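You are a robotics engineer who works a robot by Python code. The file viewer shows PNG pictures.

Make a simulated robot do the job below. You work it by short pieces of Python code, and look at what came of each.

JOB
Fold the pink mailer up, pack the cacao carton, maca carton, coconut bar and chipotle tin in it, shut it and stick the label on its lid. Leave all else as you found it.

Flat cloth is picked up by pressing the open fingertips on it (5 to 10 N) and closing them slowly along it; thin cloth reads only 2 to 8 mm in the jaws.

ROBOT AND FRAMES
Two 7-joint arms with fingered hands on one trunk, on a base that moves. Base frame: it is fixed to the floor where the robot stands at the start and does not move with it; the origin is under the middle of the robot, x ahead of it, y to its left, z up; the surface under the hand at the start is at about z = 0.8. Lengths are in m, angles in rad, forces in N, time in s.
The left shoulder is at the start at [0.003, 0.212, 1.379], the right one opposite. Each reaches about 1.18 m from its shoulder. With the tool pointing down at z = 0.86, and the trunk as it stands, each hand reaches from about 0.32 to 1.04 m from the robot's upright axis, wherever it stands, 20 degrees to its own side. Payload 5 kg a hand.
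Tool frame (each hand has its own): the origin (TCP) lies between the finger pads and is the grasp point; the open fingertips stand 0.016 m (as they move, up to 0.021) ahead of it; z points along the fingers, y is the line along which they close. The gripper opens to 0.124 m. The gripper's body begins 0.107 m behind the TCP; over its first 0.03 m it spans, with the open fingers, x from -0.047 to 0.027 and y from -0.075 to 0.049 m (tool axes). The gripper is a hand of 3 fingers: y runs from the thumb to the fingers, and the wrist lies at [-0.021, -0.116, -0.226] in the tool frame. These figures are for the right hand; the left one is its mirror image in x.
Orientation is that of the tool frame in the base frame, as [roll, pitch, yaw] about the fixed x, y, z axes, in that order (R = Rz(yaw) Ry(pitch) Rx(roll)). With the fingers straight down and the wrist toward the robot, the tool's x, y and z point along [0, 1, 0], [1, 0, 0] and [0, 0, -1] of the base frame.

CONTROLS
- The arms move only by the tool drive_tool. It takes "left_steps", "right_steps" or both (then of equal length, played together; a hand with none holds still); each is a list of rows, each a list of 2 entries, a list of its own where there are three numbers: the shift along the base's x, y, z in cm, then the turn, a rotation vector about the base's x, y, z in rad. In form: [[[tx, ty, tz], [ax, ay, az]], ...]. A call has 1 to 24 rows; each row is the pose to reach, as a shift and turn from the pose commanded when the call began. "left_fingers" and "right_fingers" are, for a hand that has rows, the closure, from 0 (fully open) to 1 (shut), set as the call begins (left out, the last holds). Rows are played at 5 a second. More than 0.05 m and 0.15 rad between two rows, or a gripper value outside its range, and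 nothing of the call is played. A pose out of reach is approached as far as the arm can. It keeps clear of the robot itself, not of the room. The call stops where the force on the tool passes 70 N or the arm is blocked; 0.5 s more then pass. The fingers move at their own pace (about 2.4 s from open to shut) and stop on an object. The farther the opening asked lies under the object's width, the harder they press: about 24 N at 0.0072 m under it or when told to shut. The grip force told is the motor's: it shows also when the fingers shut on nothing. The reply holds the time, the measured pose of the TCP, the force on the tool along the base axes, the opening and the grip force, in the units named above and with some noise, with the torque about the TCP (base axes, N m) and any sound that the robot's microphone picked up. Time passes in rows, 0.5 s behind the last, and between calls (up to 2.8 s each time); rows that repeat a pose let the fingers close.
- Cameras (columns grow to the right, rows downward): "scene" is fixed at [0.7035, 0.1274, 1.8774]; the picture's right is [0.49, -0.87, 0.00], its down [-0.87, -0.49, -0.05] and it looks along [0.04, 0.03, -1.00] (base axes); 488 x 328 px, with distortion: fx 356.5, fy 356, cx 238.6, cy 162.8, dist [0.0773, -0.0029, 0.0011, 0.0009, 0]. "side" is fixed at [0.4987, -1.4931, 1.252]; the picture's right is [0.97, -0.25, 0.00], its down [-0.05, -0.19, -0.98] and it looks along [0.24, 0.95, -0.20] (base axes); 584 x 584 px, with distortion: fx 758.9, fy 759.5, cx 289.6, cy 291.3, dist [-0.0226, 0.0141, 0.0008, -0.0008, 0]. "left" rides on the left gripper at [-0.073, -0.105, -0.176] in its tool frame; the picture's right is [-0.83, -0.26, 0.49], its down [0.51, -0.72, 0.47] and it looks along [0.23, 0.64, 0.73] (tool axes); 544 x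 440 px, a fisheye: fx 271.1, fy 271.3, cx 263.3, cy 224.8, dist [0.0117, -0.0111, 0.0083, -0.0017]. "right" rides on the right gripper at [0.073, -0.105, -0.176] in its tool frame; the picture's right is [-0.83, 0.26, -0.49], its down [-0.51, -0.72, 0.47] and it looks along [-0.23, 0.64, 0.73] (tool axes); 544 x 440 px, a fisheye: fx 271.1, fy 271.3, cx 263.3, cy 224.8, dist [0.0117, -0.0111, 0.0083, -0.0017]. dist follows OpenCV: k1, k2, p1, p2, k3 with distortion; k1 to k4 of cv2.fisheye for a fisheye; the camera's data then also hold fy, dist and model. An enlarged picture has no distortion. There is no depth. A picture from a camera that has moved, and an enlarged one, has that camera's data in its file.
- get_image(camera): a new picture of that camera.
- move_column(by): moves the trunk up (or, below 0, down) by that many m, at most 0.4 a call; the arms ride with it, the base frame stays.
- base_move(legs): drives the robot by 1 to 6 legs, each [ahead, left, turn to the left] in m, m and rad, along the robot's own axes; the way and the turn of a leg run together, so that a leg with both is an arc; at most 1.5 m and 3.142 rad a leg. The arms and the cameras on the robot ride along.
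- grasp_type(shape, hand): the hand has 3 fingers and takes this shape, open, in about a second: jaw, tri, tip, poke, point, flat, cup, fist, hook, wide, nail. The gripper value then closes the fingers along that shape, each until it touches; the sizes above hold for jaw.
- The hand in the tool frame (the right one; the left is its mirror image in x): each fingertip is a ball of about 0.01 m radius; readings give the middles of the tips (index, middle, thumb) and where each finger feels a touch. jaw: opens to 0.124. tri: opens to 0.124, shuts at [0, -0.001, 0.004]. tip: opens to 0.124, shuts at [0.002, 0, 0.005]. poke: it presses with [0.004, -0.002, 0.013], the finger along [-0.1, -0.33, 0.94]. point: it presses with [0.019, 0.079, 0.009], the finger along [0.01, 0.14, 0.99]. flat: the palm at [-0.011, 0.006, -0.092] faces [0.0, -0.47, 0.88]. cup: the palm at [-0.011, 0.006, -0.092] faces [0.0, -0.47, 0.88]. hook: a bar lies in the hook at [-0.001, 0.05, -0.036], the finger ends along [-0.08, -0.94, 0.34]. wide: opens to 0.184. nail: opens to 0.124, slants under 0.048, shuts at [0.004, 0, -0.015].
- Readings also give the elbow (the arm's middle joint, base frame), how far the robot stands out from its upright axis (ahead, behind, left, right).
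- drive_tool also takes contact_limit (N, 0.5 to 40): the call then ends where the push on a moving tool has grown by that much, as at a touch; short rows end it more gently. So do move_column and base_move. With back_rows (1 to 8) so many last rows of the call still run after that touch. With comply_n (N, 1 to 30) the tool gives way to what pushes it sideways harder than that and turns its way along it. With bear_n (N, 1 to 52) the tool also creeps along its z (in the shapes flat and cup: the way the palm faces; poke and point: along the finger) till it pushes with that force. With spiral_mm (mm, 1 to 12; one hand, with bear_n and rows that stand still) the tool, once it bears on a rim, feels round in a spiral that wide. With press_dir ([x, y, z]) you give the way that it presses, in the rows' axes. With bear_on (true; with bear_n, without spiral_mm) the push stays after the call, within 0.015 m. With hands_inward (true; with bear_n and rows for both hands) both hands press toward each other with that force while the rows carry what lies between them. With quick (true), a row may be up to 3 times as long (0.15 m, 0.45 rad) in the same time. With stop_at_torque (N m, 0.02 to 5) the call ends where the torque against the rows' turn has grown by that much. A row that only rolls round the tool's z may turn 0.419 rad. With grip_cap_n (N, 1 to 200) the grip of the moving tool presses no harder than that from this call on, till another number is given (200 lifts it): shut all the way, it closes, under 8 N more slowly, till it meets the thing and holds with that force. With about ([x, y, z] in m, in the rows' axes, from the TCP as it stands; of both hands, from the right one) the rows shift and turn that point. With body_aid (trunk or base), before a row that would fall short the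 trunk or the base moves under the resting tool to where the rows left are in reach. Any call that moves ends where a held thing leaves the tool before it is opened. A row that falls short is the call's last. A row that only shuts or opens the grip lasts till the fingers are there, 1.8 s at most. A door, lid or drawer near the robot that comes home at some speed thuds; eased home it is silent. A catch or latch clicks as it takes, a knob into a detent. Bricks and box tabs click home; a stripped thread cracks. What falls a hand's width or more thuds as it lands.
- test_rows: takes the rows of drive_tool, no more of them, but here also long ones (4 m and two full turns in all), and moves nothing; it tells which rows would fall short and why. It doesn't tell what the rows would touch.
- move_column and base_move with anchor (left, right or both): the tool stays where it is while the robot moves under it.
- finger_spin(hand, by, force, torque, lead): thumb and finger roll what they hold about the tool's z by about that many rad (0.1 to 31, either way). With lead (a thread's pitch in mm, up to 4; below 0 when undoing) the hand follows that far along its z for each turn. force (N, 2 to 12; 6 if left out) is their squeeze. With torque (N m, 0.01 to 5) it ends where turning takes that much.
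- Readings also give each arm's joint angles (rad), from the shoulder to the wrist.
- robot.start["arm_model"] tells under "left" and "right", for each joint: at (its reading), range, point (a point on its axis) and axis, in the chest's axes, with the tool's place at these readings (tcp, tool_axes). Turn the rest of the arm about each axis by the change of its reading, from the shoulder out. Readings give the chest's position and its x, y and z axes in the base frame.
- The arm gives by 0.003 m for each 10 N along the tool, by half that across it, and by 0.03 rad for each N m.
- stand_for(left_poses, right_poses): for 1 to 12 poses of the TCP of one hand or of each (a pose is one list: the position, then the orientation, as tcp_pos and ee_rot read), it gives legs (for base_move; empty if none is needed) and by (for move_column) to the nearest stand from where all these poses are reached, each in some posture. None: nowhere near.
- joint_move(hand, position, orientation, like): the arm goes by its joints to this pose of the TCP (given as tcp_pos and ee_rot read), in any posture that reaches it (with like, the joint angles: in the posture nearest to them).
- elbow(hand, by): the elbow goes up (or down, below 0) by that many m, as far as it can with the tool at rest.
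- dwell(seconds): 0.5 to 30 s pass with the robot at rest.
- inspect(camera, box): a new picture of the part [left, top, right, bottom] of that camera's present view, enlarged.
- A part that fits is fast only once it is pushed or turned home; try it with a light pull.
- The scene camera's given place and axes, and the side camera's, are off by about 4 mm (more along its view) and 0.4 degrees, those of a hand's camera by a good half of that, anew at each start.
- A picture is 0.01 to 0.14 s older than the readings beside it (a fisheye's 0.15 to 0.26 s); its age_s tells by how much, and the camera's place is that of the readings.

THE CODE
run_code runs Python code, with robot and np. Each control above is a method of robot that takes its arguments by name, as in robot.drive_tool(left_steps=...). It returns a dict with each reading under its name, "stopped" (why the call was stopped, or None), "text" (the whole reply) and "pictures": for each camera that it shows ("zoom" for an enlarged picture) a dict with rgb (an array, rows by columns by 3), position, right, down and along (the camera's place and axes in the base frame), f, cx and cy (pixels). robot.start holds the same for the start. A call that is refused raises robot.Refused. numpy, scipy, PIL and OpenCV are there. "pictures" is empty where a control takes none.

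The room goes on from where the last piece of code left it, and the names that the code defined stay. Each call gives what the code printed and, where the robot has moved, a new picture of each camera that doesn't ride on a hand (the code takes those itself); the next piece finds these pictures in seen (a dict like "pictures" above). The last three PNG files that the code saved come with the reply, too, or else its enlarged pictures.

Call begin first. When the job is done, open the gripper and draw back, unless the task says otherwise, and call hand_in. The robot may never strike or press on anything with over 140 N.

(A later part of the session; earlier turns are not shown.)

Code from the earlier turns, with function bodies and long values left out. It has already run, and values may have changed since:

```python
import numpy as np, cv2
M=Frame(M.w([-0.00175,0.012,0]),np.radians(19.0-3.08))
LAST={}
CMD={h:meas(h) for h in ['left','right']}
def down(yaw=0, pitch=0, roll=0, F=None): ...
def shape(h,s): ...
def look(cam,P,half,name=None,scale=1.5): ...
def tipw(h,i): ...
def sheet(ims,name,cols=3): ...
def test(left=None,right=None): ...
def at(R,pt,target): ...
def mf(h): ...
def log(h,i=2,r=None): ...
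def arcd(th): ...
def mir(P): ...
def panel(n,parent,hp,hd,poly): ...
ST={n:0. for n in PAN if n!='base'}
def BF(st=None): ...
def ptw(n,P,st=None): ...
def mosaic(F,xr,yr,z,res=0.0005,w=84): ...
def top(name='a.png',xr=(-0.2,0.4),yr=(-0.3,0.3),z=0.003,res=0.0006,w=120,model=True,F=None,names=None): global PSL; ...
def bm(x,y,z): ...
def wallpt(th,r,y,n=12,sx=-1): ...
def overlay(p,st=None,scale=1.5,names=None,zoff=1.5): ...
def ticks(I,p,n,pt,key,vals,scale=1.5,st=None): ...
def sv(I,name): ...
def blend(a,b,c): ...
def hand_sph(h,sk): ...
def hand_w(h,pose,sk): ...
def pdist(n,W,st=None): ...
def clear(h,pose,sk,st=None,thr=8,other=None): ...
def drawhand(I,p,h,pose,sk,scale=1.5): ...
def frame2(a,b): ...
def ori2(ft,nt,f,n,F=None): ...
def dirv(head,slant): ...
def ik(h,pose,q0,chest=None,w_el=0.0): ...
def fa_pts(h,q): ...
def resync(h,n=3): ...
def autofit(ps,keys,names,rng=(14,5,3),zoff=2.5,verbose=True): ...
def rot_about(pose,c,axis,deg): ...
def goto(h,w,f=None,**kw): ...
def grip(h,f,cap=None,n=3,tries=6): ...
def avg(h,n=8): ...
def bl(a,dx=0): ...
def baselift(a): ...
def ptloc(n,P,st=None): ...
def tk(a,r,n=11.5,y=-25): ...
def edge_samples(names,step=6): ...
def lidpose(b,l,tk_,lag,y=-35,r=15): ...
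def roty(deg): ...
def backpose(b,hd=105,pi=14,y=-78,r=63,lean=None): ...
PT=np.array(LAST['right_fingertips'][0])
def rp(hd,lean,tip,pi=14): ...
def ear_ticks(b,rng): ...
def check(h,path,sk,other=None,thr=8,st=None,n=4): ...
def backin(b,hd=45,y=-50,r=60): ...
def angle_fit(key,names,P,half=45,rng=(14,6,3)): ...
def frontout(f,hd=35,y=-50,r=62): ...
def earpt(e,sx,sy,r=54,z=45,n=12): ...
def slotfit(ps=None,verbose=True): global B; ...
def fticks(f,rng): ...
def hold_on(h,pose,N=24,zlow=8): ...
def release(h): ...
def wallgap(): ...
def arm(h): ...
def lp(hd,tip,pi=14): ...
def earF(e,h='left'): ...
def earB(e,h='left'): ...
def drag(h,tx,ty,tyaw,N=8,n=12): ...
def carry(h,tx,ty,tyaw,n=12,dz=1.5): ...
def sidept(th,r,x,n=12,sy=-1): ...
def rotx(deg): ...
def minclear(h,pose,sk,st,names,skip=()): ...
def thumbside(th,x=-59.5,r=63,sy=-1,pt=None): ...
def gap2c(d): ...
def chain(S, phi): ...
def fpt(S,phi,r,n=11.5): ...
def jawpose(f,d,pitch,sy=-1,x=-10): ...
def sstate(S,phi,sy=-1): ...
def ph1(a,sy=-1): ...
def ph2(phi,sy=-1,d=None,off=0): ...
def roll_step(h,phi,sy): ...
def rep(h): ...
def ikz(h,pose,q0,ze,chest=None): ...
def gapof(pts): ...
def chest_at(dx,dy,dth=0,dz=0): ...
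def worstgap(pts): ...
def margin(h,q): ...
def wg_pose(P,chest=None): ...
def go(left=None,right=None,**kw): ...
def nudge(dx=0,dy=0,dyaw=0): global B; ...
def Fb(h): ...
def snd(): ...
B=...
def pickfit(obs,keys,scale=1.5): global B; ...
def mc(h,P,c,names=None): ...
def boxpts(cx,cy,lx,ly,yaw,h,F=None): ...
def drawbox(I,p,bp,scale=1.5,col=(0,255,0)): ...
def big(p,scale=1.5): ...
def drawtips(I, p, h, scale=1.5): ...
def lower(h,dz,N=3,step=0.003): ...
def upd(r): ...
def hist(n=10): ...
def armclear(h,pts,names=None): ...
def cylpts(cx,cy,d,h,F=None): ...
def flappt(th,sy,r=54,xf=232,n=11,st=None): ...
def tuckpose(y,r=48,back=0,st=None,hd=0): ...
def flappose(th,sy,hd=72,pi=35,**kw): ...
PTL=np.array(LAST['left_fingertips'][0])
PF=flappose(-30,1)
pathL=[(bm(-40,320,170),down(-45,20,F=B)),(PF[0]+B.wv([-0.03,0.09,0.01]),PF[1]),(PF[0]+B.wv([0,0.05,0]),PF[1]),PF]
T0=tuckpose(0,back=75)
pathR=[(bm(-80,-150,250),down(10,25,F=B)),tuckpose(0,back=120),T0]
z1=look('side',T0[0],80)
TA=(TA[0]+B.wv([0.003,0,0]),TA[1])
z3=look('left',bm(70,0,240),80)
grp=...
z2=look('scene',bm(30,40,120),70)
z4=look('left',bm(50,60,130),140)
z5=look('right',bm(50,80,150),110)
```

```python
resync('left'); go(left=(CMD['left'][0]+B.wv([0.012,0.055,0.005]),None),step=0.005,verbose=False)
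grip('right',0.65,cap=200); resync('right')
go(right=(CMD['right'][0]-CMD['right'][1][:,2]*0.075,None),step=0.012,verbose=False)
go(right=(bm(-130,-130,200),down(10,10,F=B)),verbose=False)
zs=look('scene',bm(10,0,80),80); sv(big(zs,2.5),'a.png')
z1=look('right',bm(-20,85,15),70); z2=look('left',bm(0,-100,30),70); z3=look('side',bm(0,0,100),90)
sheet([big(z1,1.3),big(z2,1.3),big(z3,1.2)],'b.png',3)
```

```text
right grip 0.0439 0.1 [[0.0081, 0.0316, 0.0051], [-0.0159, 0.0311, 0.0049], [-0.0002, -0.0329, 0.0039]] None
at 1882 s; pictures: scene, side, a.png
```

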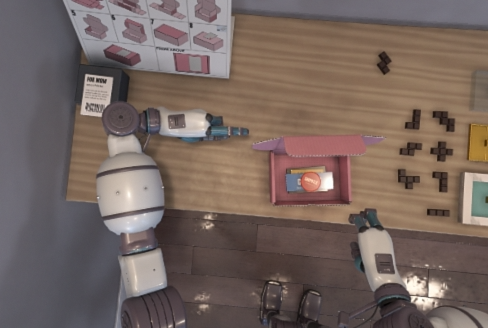

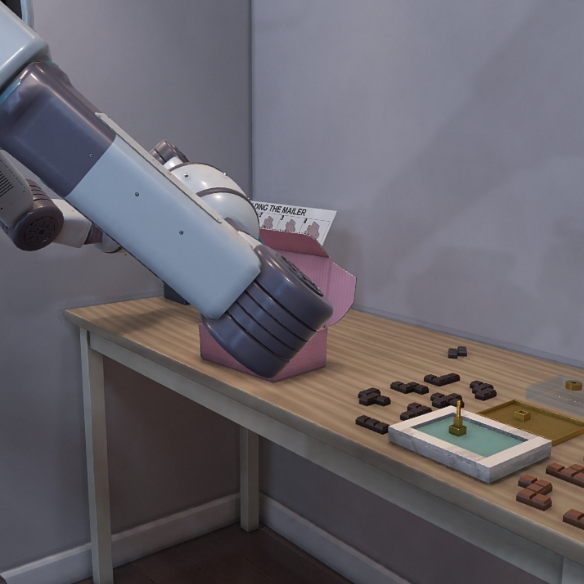

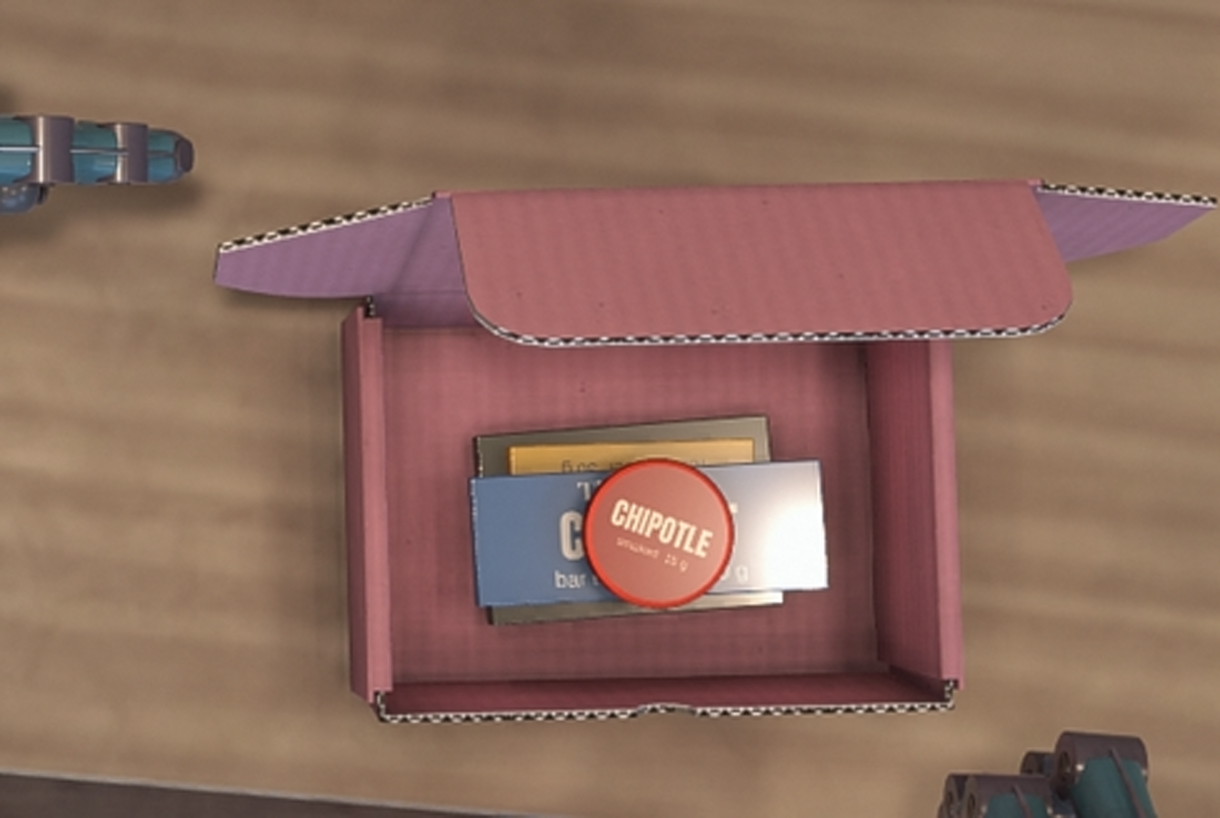

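```python
ST['dL']=10
pickfit([(zs,'F',(-149,105,1.5),(380,718)),(zs,'F',(-149,-105,1.5),(952,706)),(zs,'B',(149.5,105,1.5),(368,297)),(zs,'lid',(288.5,97,1.5),(436,193)),(zs,'lid',(288.5,-97,1.5),(1042,181)),(zs,'SR',(-72.5,-186.5,1.5),(961,688)),(zs,'base',(-72.5,109,1.5),(352,689)),(zs,'dL',(258,165.5,1.5),(220,247)),(zs,'dR',(258,-165.5,1.5),(1216,201)),(zs,'tuck',(360.5,0,1.5),(780,336))],['x','y','yaw','F','B','lid','dL','dR','tuck'],scale=2.5)
z1=look('right',bm(10,100,10),45); z2=look('scene',bm(0,-100,10),30); z3=look('side',bm(0,0,60),70)
sheet([big(z1,1.3),big(z2,1.5),overlay(zs,scale=1.5),overlay(z3,scale=1.2)],'a.png',2)
```

```text
{'x': -56.7, 'y': -48.7, 'yaw': 14.7, 'F': 84.5, 'B': 86.5, 'lid': -5.2, 'dL': 7.0, 'dR': -0.4, 'tuck': 54.5} [ 0.4 -0.1 -0.1  0.   1.  -0.  -0.6  0.  -0.7 -0.1 -0.2  0.2 -0.3 -0.2 -0.2  0.   0.1 -0.   0.6  0.1]
at 1882 s; pictures: a.png
```

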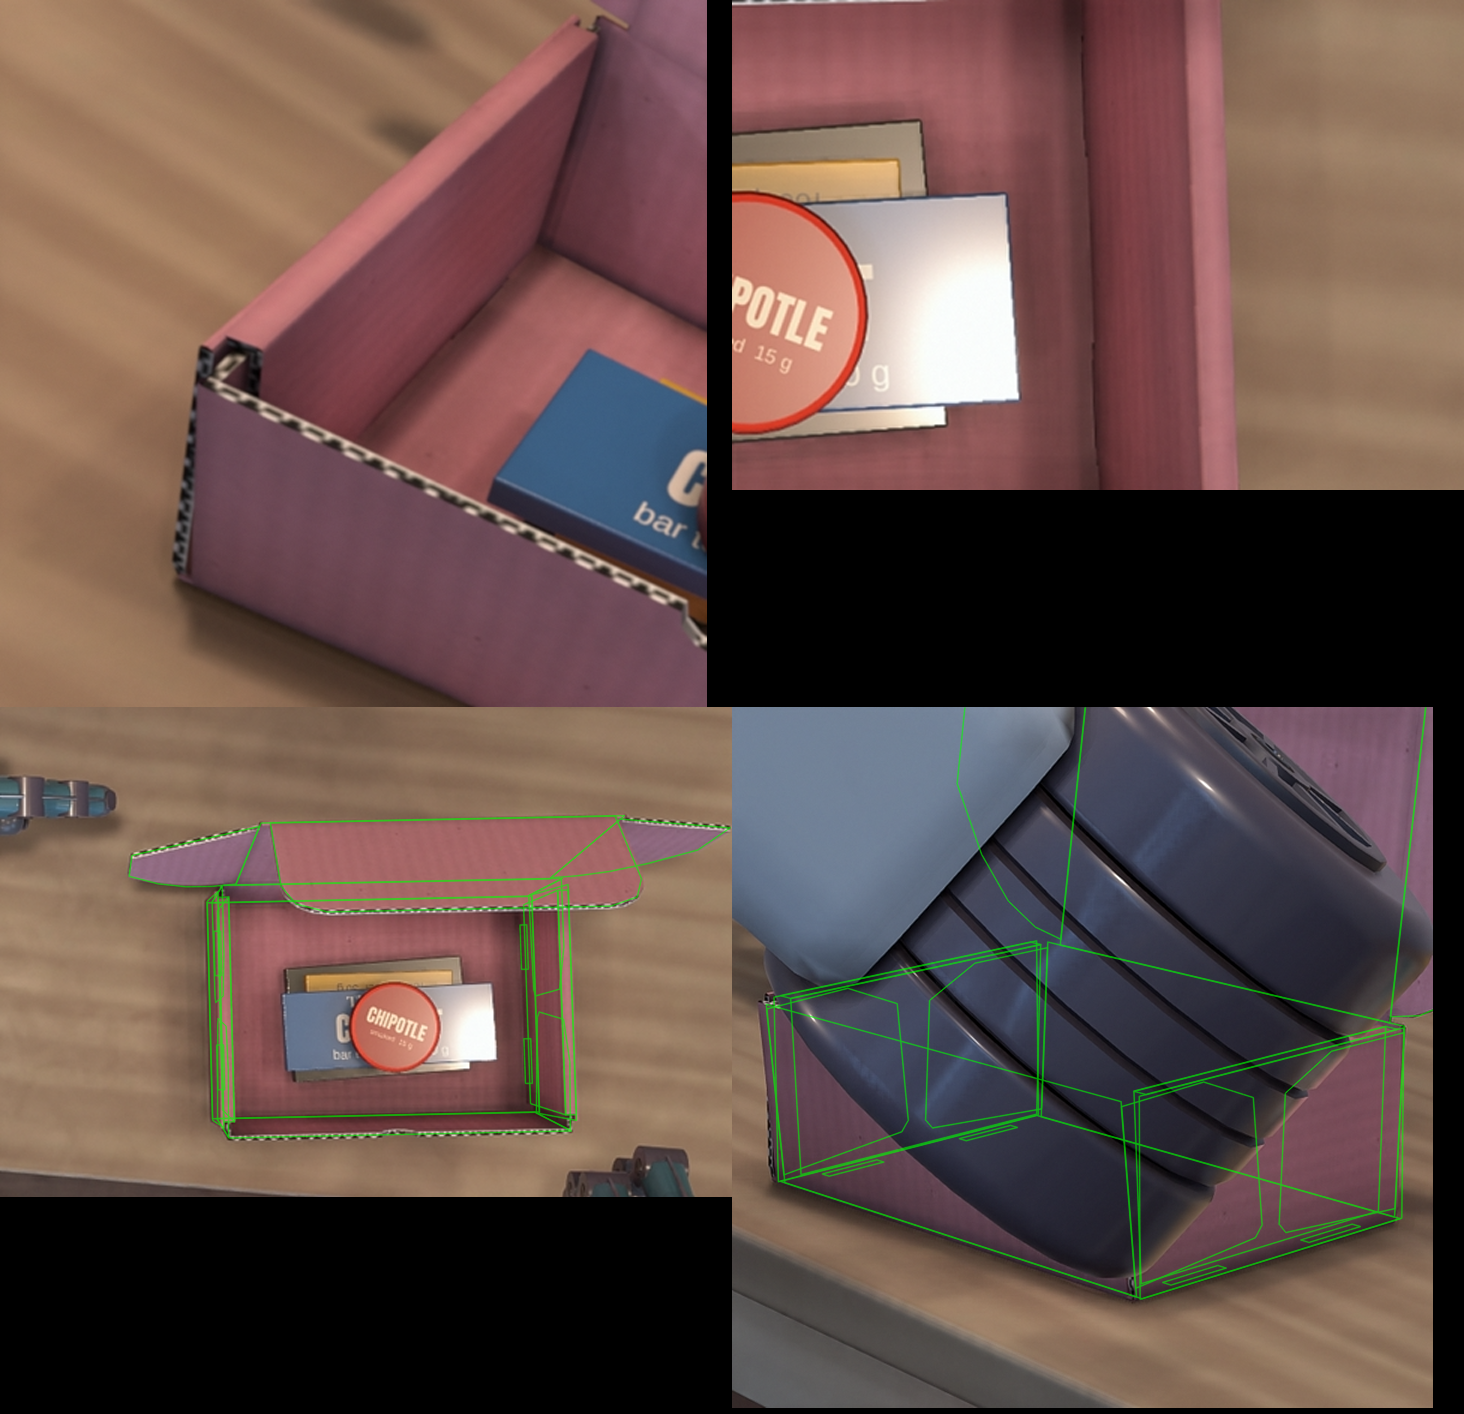

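```python
def flappose(th,sy,hd=82,pi=40,**kw):
    kw.setdefault('xf',203); kw.setdefault('r',50)
    return at(down(-sy*hd,pi,F=B),PTL if sy>0 else PT,flappt(th,sy,**kw))
WR=(bm(-22,-104.5,62),down(90,0,F=B))
q=np.array(LAST['left_joint angles'])
for th in (-20,0,20,45,70,90,105,118):
    P=flappose(th,1); q1,e,a,pts=ikz('left',P,q,1.12)
    print(th,(B.l(flappt(th,1,r=50,xf=203))*1000).round(0),clear('left',P,'point',dict(ST,dL=max(th,0)),thr=15,other=('right',WR,'jaw1')),q1.round(2),round(e),np.round(wg_pose(P),2),(M.l(pts[5])*1000).round())
resync('right')
pathR=[(bm(-70,-130,150),down(60,0,F=B)),(bm(-24,-104.5,120),WR[1]),WR]
check('right',pathR,blend('jaw0','jaw1',0.76),thr=15); test(right=pathR)
go(right=pathR[:2],rf=0.76); goto('right',(bm(-22,-104.5,102),WR[1]))
z2=look('scene',bm(0,-100,60),40); z4=look('left',bm(-20,-100,80),50)
sheet([drawtips(overlay(z2,scale=1.5),z2,'right',1.5),drawtips(overlay(z4,scale=1.3),z4,'right',1.3)],'a.png',2)
```

```text
-20 [112. 140. 128.] ['dL:i2 10'] [ 0.72  0.84 -0.65  0.88  2.46 -1.3  -1.81] 0 [211.26   0.86] [-60. 401. 176.]
0 [ 95. 147. 131.] ['dL:i2 -5'] [ 0.66  0.87 -0.63  0.95  2.47 -1.27 -1.8 ] 0 [205.6    0.85] [-77. 403. 179.]
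20 [ 78. 148. 133.] ['dL:i3 -0'] [ 0.6   0.9  -0.6   1.03  2.48 -1.24 -1.79] 0 [190.47   0.84] [-94. 400. 182.]
45 [ 57. 140. 136.] ['dL:i3 -1'] [ 0.53  0.93 -0.57  1.13  2.49 -1.19 -1.78] 0 [175.97   0.81] [-112.  387.  185.]
70 [ 42. 124. 139.] ['dL:i3 -1'] [ 0.49  0.95 -0.56  1.22  2.49 -1.14 -1.76] 0 [167.99   0.8 ] [-123.  368.  187.]
90 [ 35. 108. 140.] ['dL:i3 -1'] [ 0.48  0.96 -0.57  1.26  2.5  -1.09 -1.75] 0 [166.63   0.79] [-126.  350.  188.]
105 [ 34.  95. 140.] ['dL:i3 -1'] [ 0.49  0.96 -0.59  1.28  2.5  -1.06 -1.75] 0 [168.46   0.78] [-123.  337.  188.]
118 [ 36.  83. 140.] ['dL:i3 -1'] [ 0.5   0.95 -0.61  1.29  2.51 -1.04 -1.75] 0 [171.88   0.78] [-119.  326.  188.]
clear: [[], [], [['SR:t3 11', 'TR:m3 10', 'IR:m3 10'], ['eFR:t3 12', 'SR:t3 10', 'TR:t3 11', 'IR:m3 9'], ['eFR:t3 12', 'SR:t3 10', 'IR:m3 9']]]
every row is in reach
right fingertips at the last pose, as now bent (base frame): [[0.826, -0.121, 0.857], [0.846, -0.109, 0.857], [0.865, -0.172, 0.859]]
  > stops so far: 2
right M [ -52.8 -156.1  122.2] err [ 0.6 -0.2  2.2] 0.015 F [-0.3 -0.   0.7] w 0.0295 g 0.1 q [ 1.2   0.39 -1.34  1.44  1.63 -1.12 -0.95]
at 1889 s; pictures: scene, side, a.png
```

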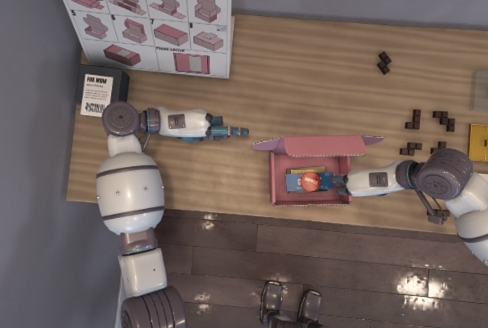

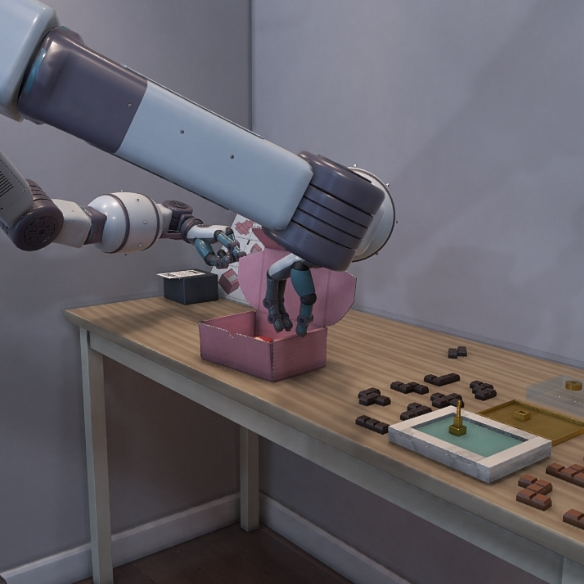

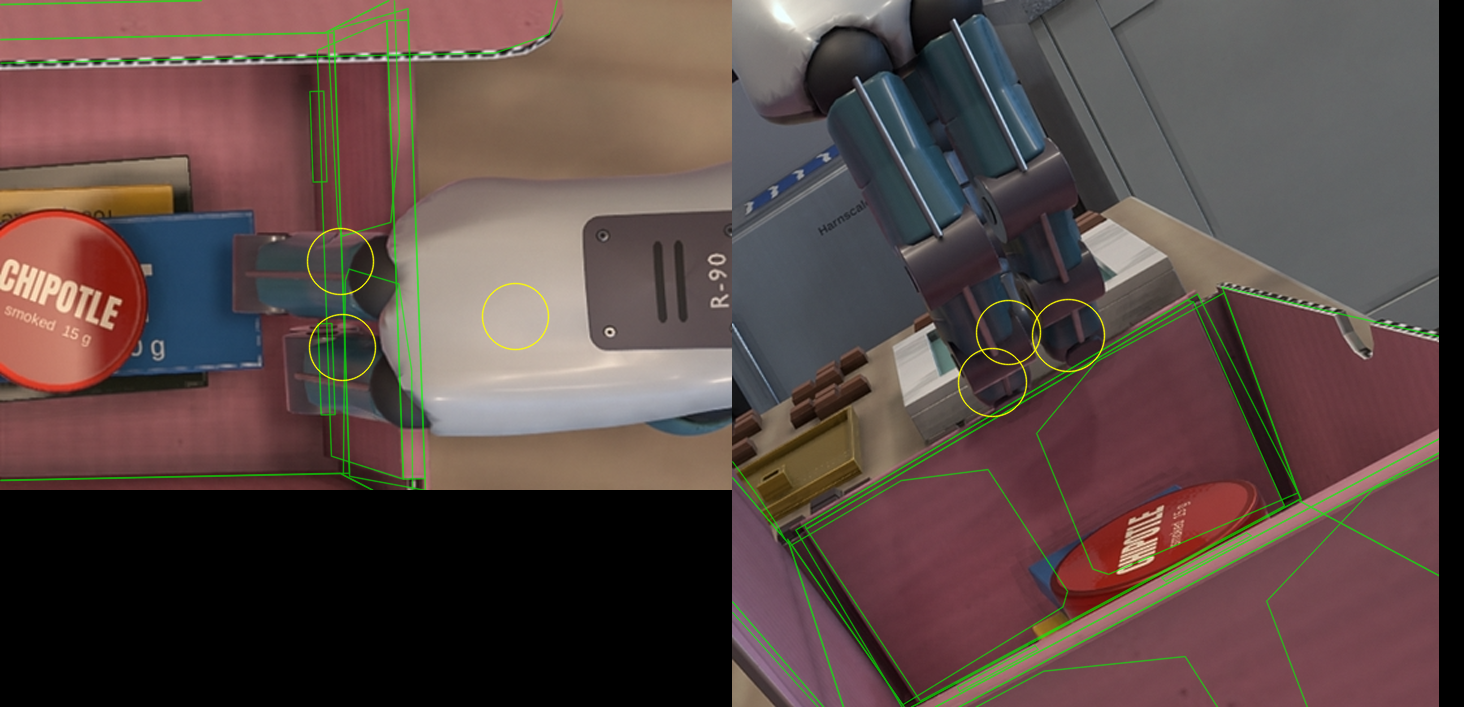

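```python
goto('right',(bm(-20,-102.5,63),WR[1]),step=0.008); rep('right')
grip('right',1.0,cap=200); rep('right')
go(right=(None,None),hold=10,bear_n=14,bear_on=True,verbose=False); rep('right'); print(LAST.get('right_still pressing with'))
resync('left'); PF=flappose(-22,1)
pathL=[(PF[0]+B.wv([0,0.05,0.005]),PF[1]),PF]; check('left',pathL,'point',thr=12); print([np.round(wg_pose(P),2).tolist() for P in pathL])
z2=look('scene',bm(30,40,120),70)
goto('left',pathL)
z4=look('left',bm(50,60,130),140)
sheet([overlay(z2,scale=1.5),overlay(z4,scale=1.3)],'a.png',2)
```

```text
0.0295 0.2 F [-0.3  0.3 -0.1] T [-0.01  0.03  0.  ] [[-28.4, -78.1, 58.2], [-20.2, -129.3, 58.6]]
right grip 0.0037 24.1 [[0.0073, 0.0104, 0.0038], [-0.0148, 0.0097, 0.005], [0.0, -0.0139, 0.0039]] [[0.0069, 0.0039, 0.0045], [-0.0147, 0.0031, 0.0049], [0.0001, -0.0063, 0.0026]]
0.0037 24.1 F [-0.2 -0.5 -0.2] T [0.   0.02 0.02] [[-25.2, -93.2, 59.6], [-17.7, -117.5, 59.5]]
0.0041 24.3 F [-0.8 -2.  13.1] T [-0.04 -0.02  0.  ] [[-27.0, -93.5, 57.8], [-19.6, -117.7, 57.7]]
14
clear: [[], []]
[[162.34, 0.88], [212.11, 0.87]]
at 1902 s; pictures: scene, side, a.png
```

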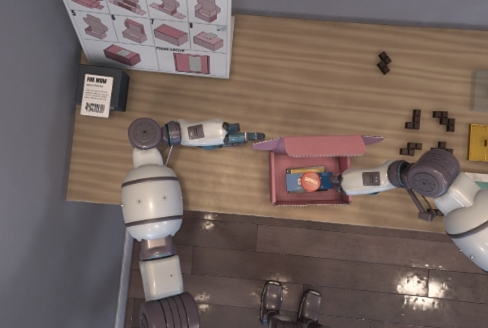

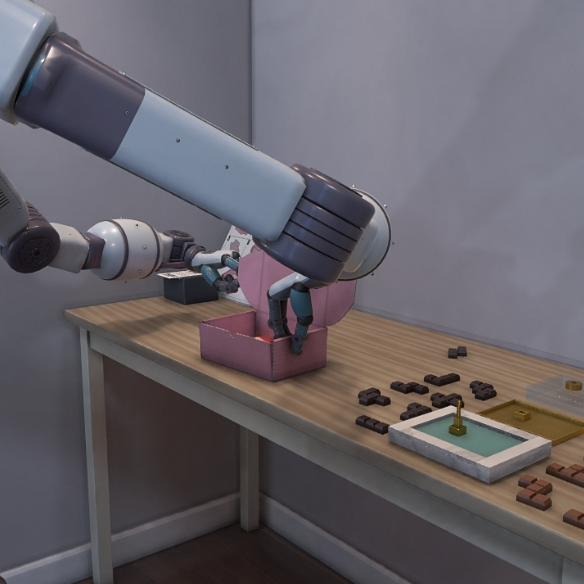

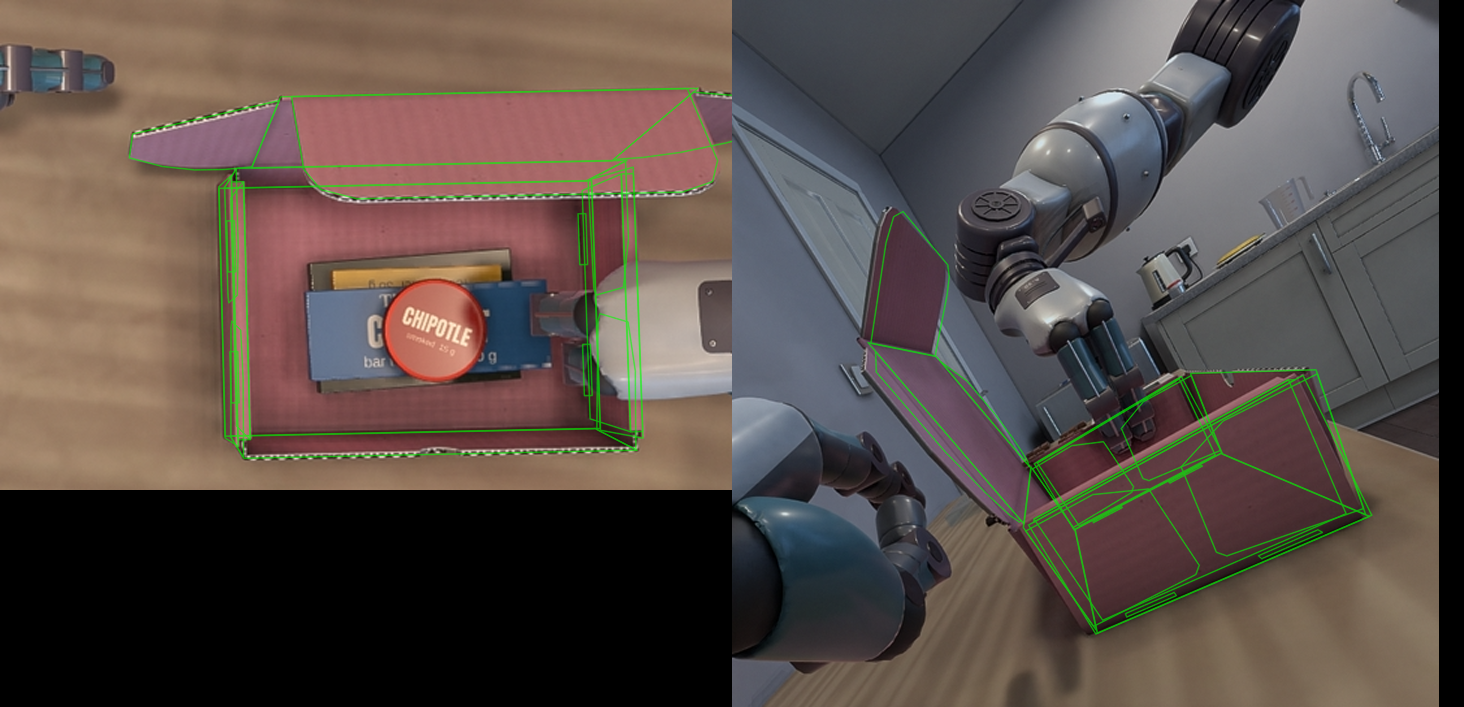

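```python
def flapP(t,sy):
    P=flappose(t,sy); return (P[0]+B.wv([-0.010*np.interp(t,[0,30,60,95],[0,1,1,0]),0,0]),P[1])
ims=[]
for grp in ((-10,0,10,20),(30,40),(50,60)):
    r=go(left=[flapP(t,1) for t in grp],step=0.004,hold=2,verbose=False)
    print(grp[-1],'FL',Fb('left').round(1),'FR',Fb('right').round(1),LAST.get('left_touch'),r['stopped'] or '')
    ST['dL']=grp[-1]; z2=look('scene',bm(30,60,120),60); ims.append(overlay(z2,scale=1.5))
    if r['stopped'] or np.linalg.norm(Fb('left'))>8: break
z4=look('left',bm(50,60,130),140)
sheet(ims+[overlay(z4,scale=1.3)],'a.png',2)
```

```text
20 FL [ 1.3  0.6 -0.3] FR [ 0.4 -0.6 13.5] [[-0.0279, 0.0773, 0.0011], None, None] 
40 FL [ 1.8  1.6 -0.3] FR [-0.2 -0.6 13.3] [[-0.0249, 0.0843, 0.0071], None, None] 
60 FL [ 2.5  2.6 -0.8] FR [-2.2 -2.  13. ] [[-0.0261, 0.0853, 0.0077], None, None]
at 1909 s; pictures: scene, side, a.png
```

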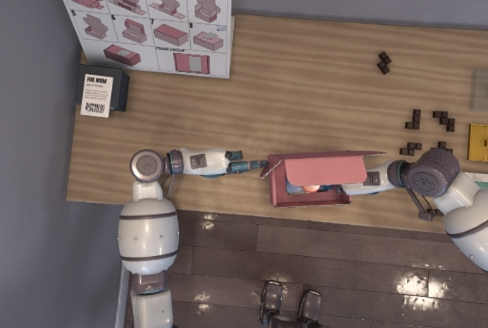

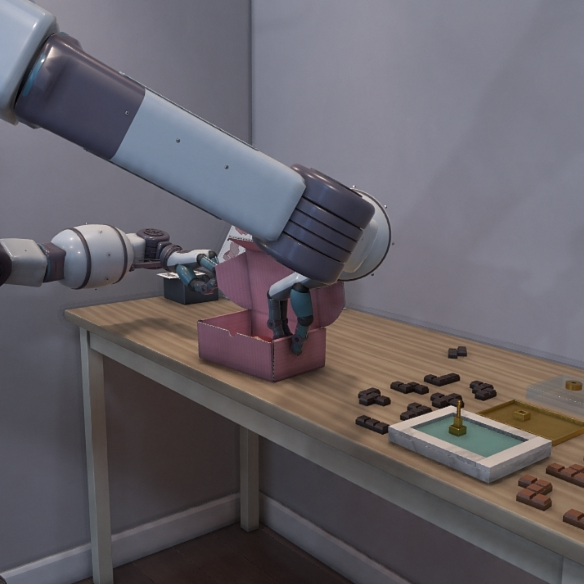

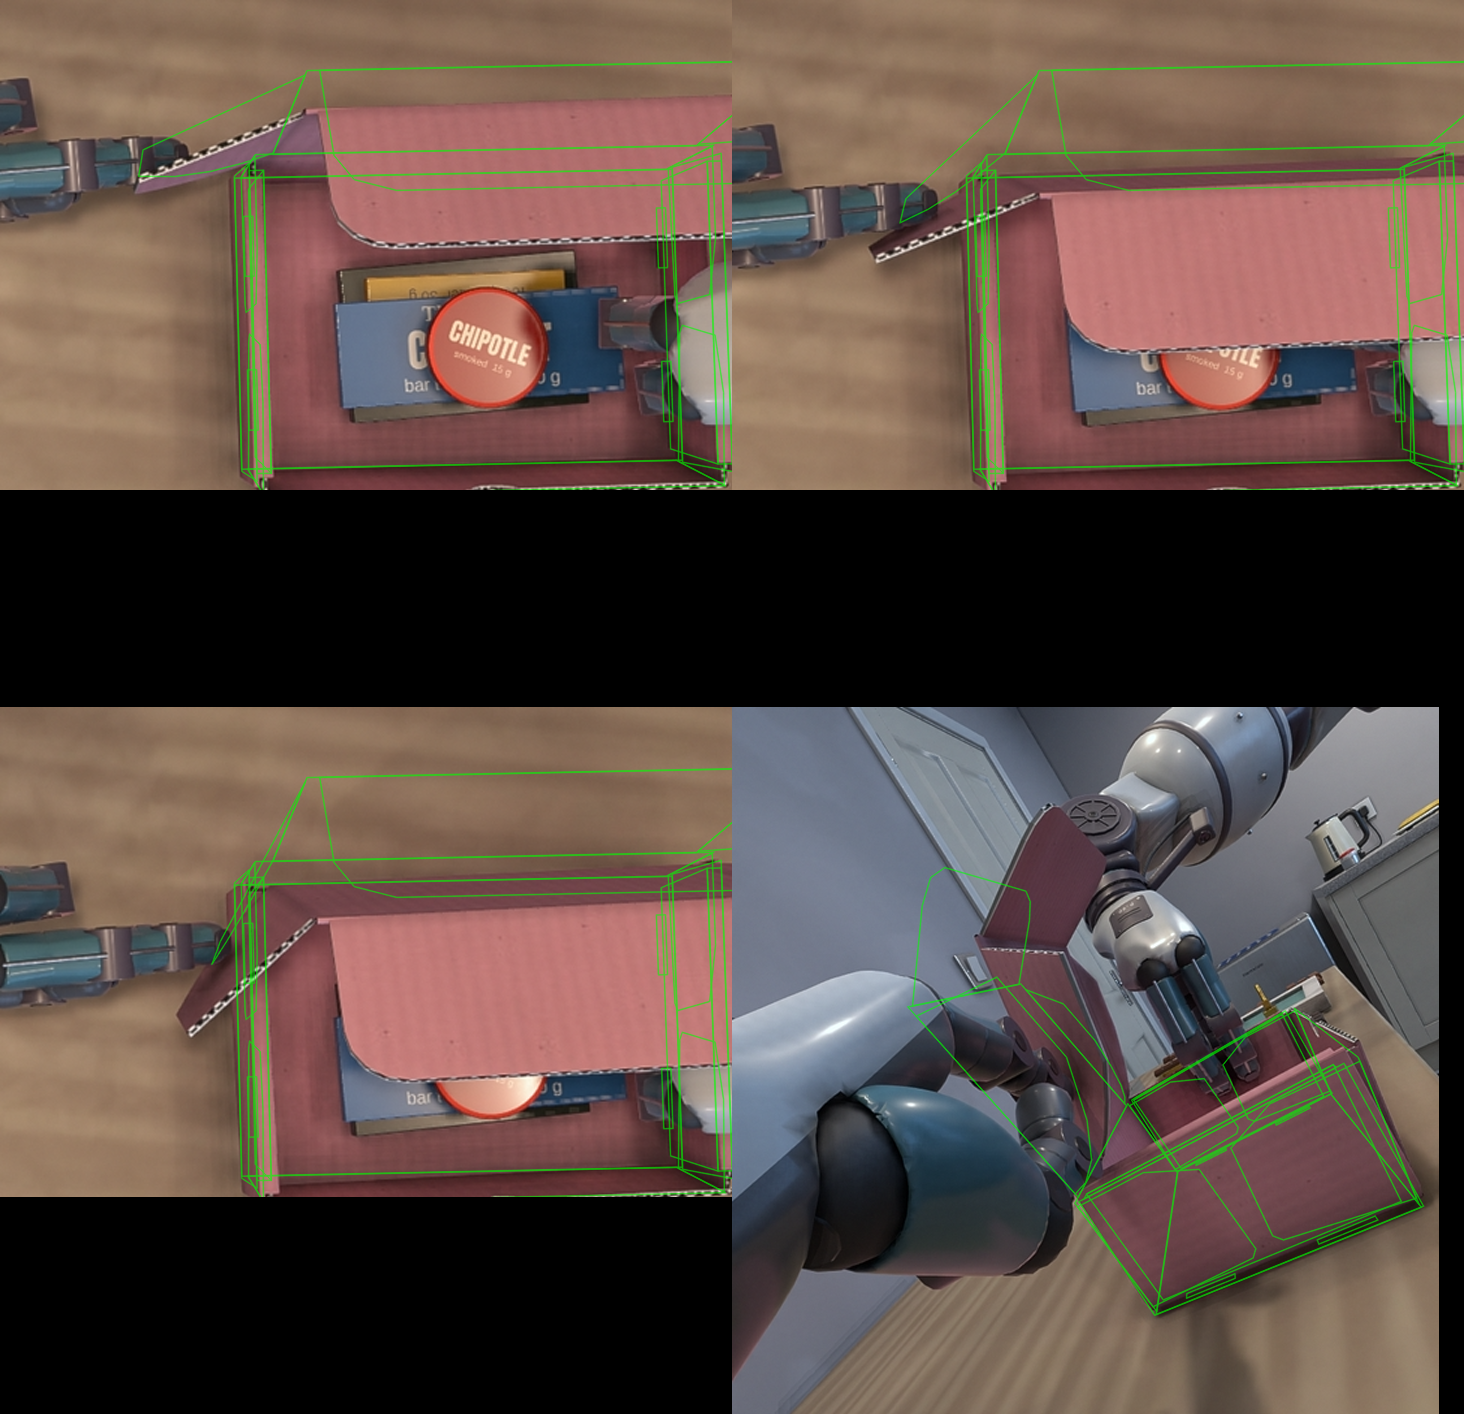

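```python
Rf=CMD['left'][1]; print((B.l(tipw('left',0))*1000).round(1))
ims=[]
for pts_ in ([(31,129,141),(28,122,143)],[(27,112,144)],[(28,102,144)]):
    r=go(left=[at(Rf,PTL,bm(*p)) for p in pts_],step=0.003,hold=2,verbose=False)
    print(pts_[-1],'FL',Fb('left').round(1),'FR',Fb('right').round(1),LAST.get('left_touch'),r['stopped'] or '')
    z2=look('scene',bm(30,60,120),60); ims.append(overlay(z2,scale=1.5,names=['base','SL','TL','F']))
    if r['stopped'] or np.linalg.norm(Fb('left'))>8: break
z4=look('right',bm(50,90,130),110)
sheet(ims+[big(z4,1.3)],'a.png',2)
```

```text
[ 39.8 133.7 136.3]
(28, 122, 143) FL [ 1.9  2.3 -0.9] FR [-1.6 -2.8 13.6] [[-0.0255, 0.0844, 0.0084], None, None] 
(27, 112, 144) FL [0.8 2.7 0. ] FR [-1.5 -2.3 13.2] [[-0.026, 0.0849, 0.0078], None, None] 
(28, 102, 144) FL [ 0.3  3.4 -0.1] FR [-1.3 -2.9 13. ] [[-0.0134, 0.0867, 0.0069], None, None]
at 1914 s; pictures: scene, side, a.png
```

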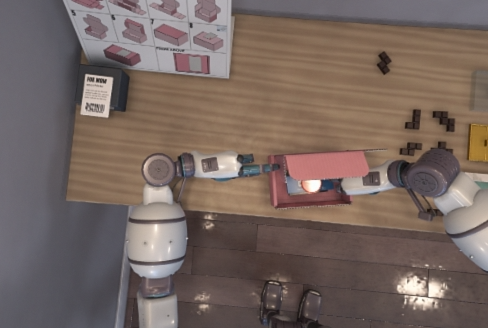

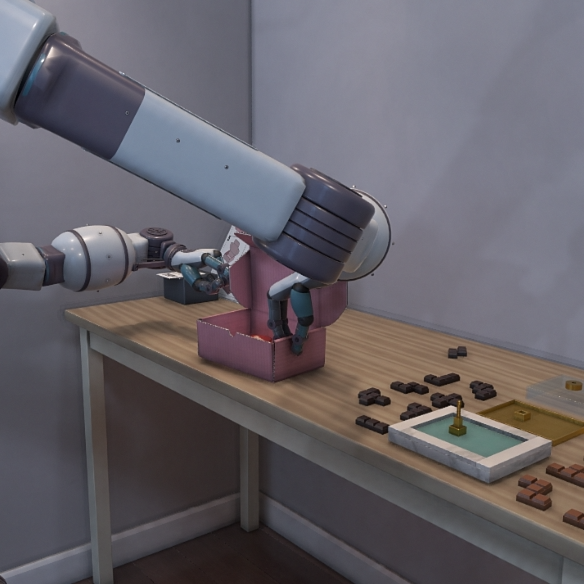

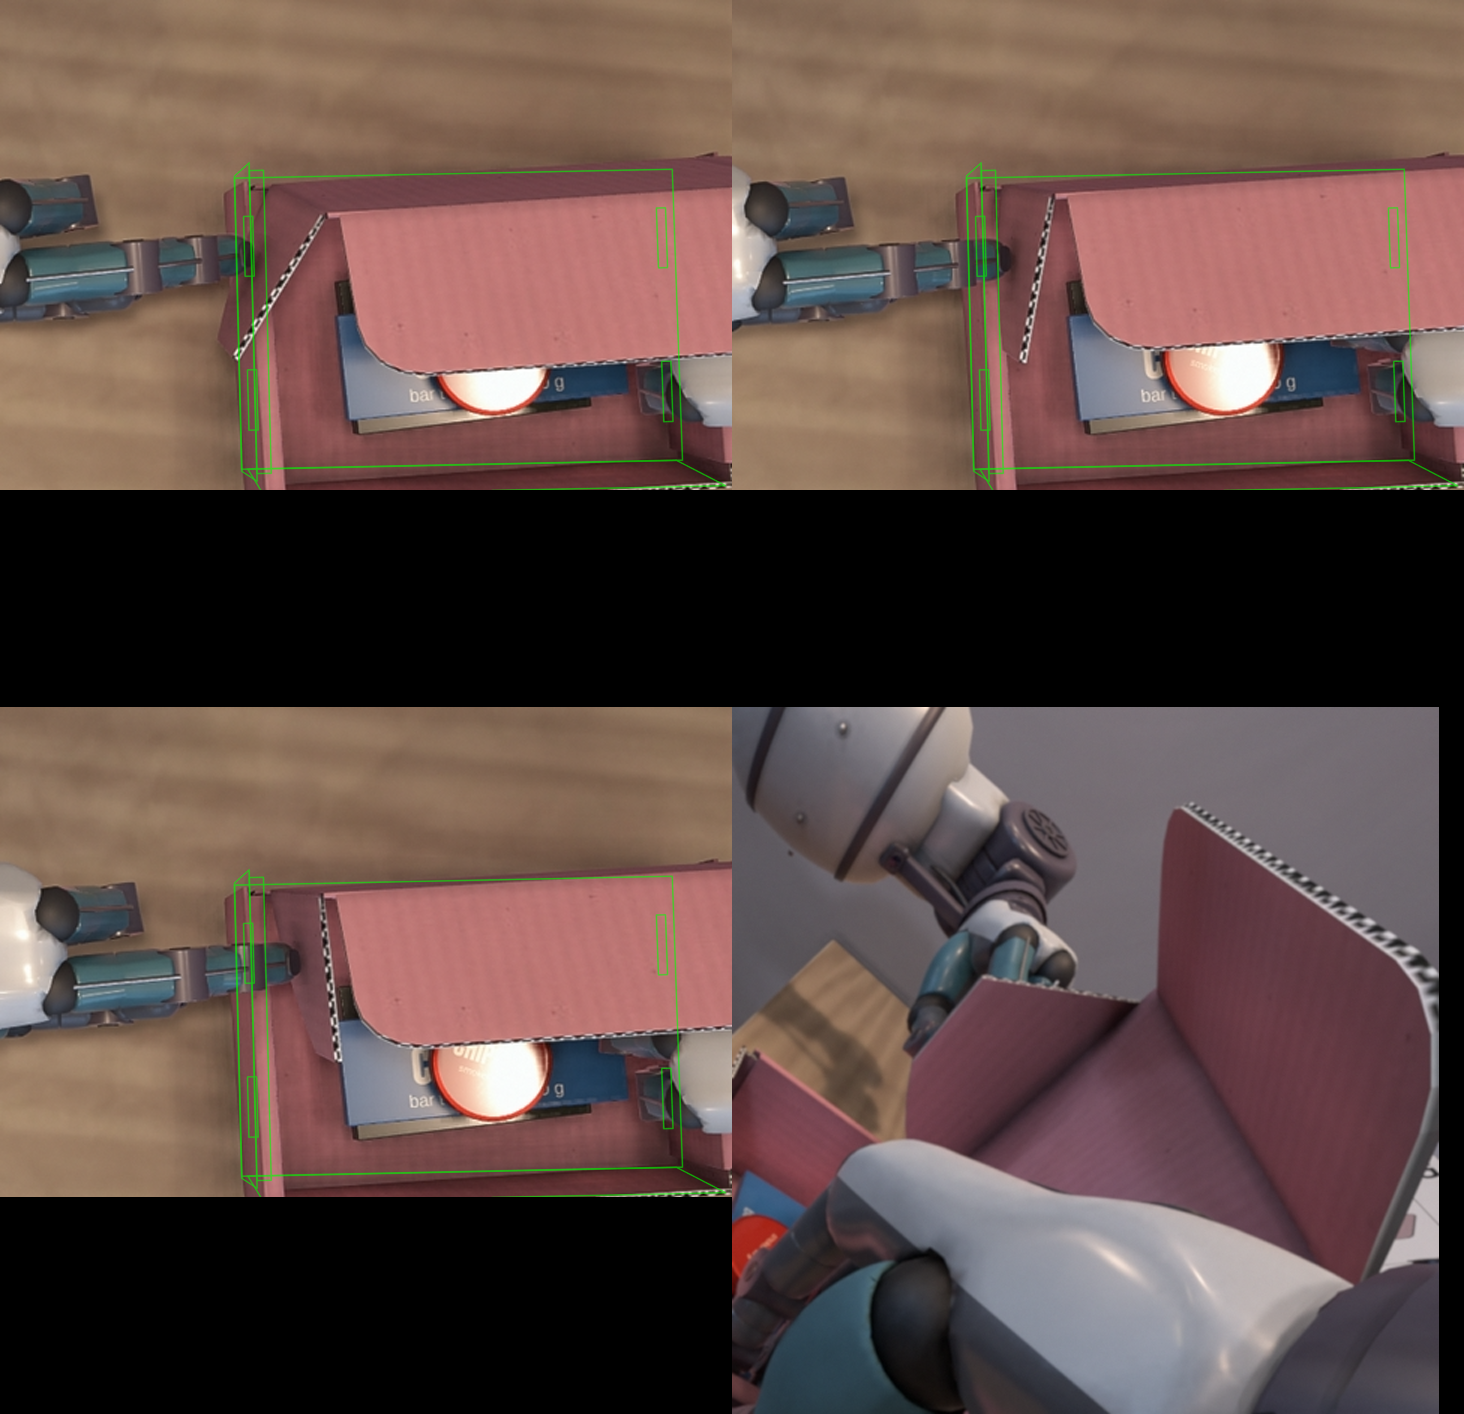

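```python
r=go(left=at(Rf,PTL,bm(27,91,144)),step=0.003,hold=3,verbose=False); print('FL',Fb('left').round(1),'FR',Fb('right').round(1),LAST.get('left_touch'),(B.l(tipw('left',0))*1000).round(1))
zs=look('scene',bm(10,10,100),70); sv(big(zs,2.5),'a.png')
```

```text
FL [-0.3  3.   0.3] FR [ 0.2 -2.4 14.6] [[-0.0131, 0.0877, 0.0064], None, None] [ 28.5  91.9 142.9]
at 1915 s; pictures: scene, side, a.png
```

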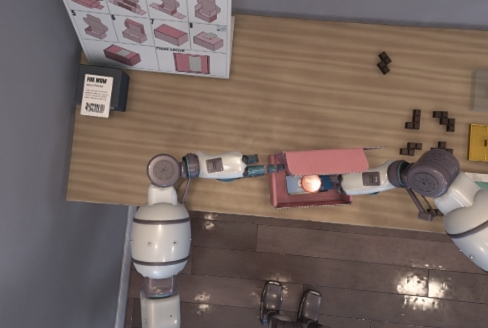

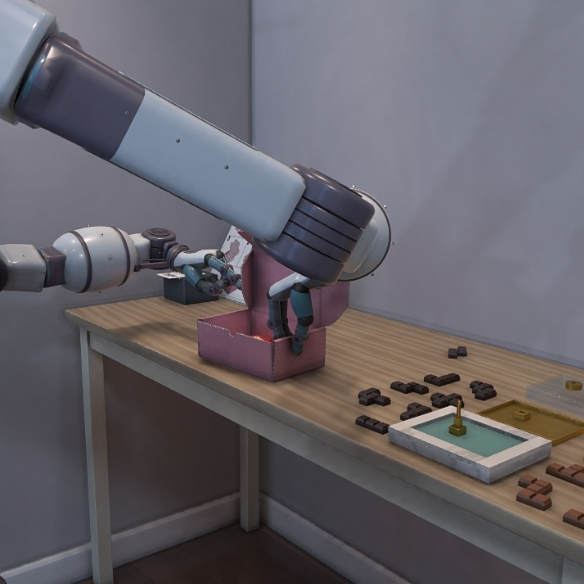

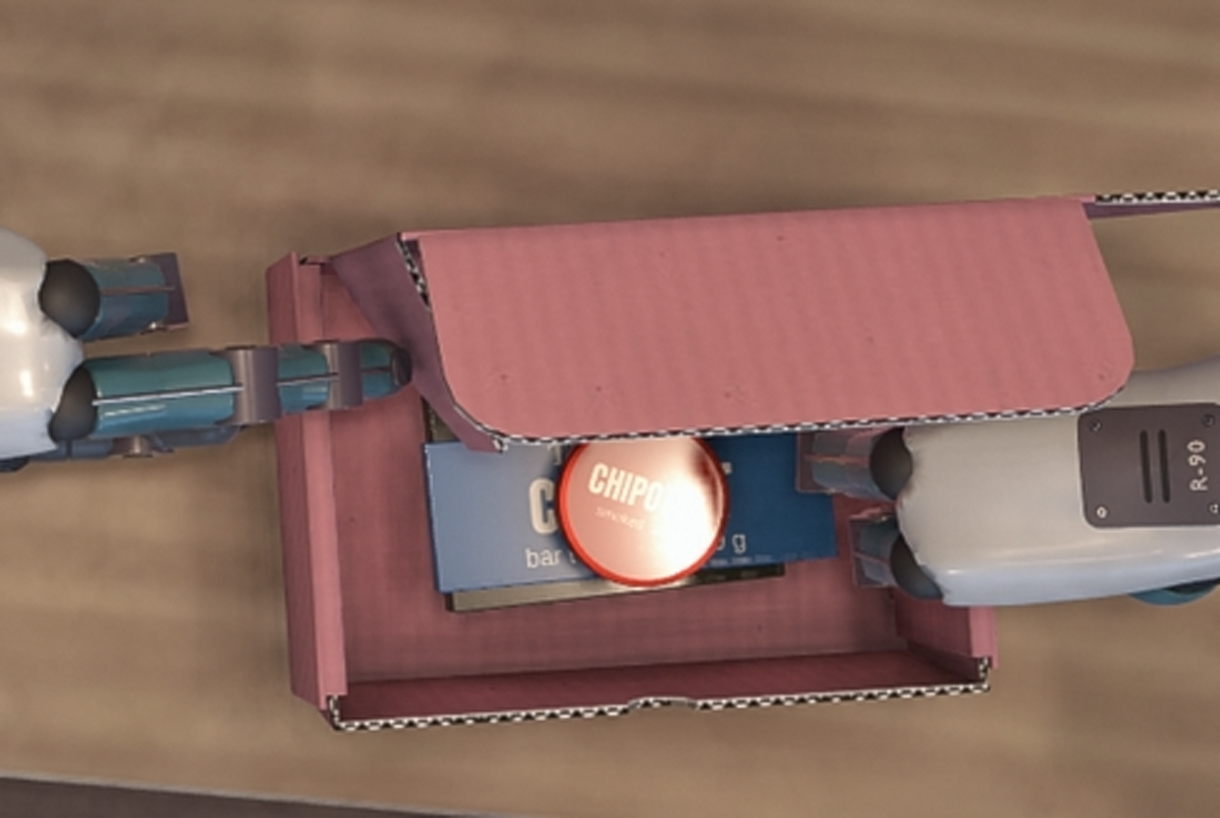

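```python
Bold=BF(); ST['dL']=112; ST['lid']=8
pickfit([(zs,'F',(-149,105,1.5),(336,726)),(zs,'F',(-149,-105,1.5),(987,687)),(zs,'B',(149.5,105,1.5),(303,260)),(zs,'lid',(288.5,97,1.5),(400,235)),(zs,'lid',(288.5,-97,1.5),(1093,199)),(zs,'SR',(-72.5,-186.5,1.5),(995,667)),(zs,'base',(-72.5,109,1.5),(293,690)),(zs,'base',(72.5,109,1.5),(266,274)),(zs,'dL',(258,165.5,1.5),(499,449)),(zs,'tuck',(360.5,0,1.5),(805,423))],['x','y','yaw','F','B','lid','dL','tuck'],scale=2.5)
upd(robot.dwell(seconds=3))
go(left=at(Rf,PTL,Bold.w(np.array([28,135,144])/1000)),step=0.004,hold=2,verbose=False); print(Fb('left').round(1),LAST.get('left_touch'))
upd(robot.dwell(seconds=2))
zs=look('scene',bm(10,10,100),70); sv(overlay(zs,scale=2.5,names=['base','F','B','lid','tuck']),'a.png')
```

```text
{'x': -59.5, 'y': -52.3, 'yaw': 16.4, 'F': 84.7, 'B': 91.1, 'lid': 0.8, 'dL': 117.9, 'tuck': 49.7} [ 0.3 -1.2  1.9  1.1  3.3  0.  -4.5  1.1 -2.5  1.4  2.5  1.3  3.2 -0.4  4.7 -1.6 -0.2 -0.4 -5.6 -1.4]
[-0.2  0.5 -0.1] None
at 1923 s; pictures: scene, side, a.png
```

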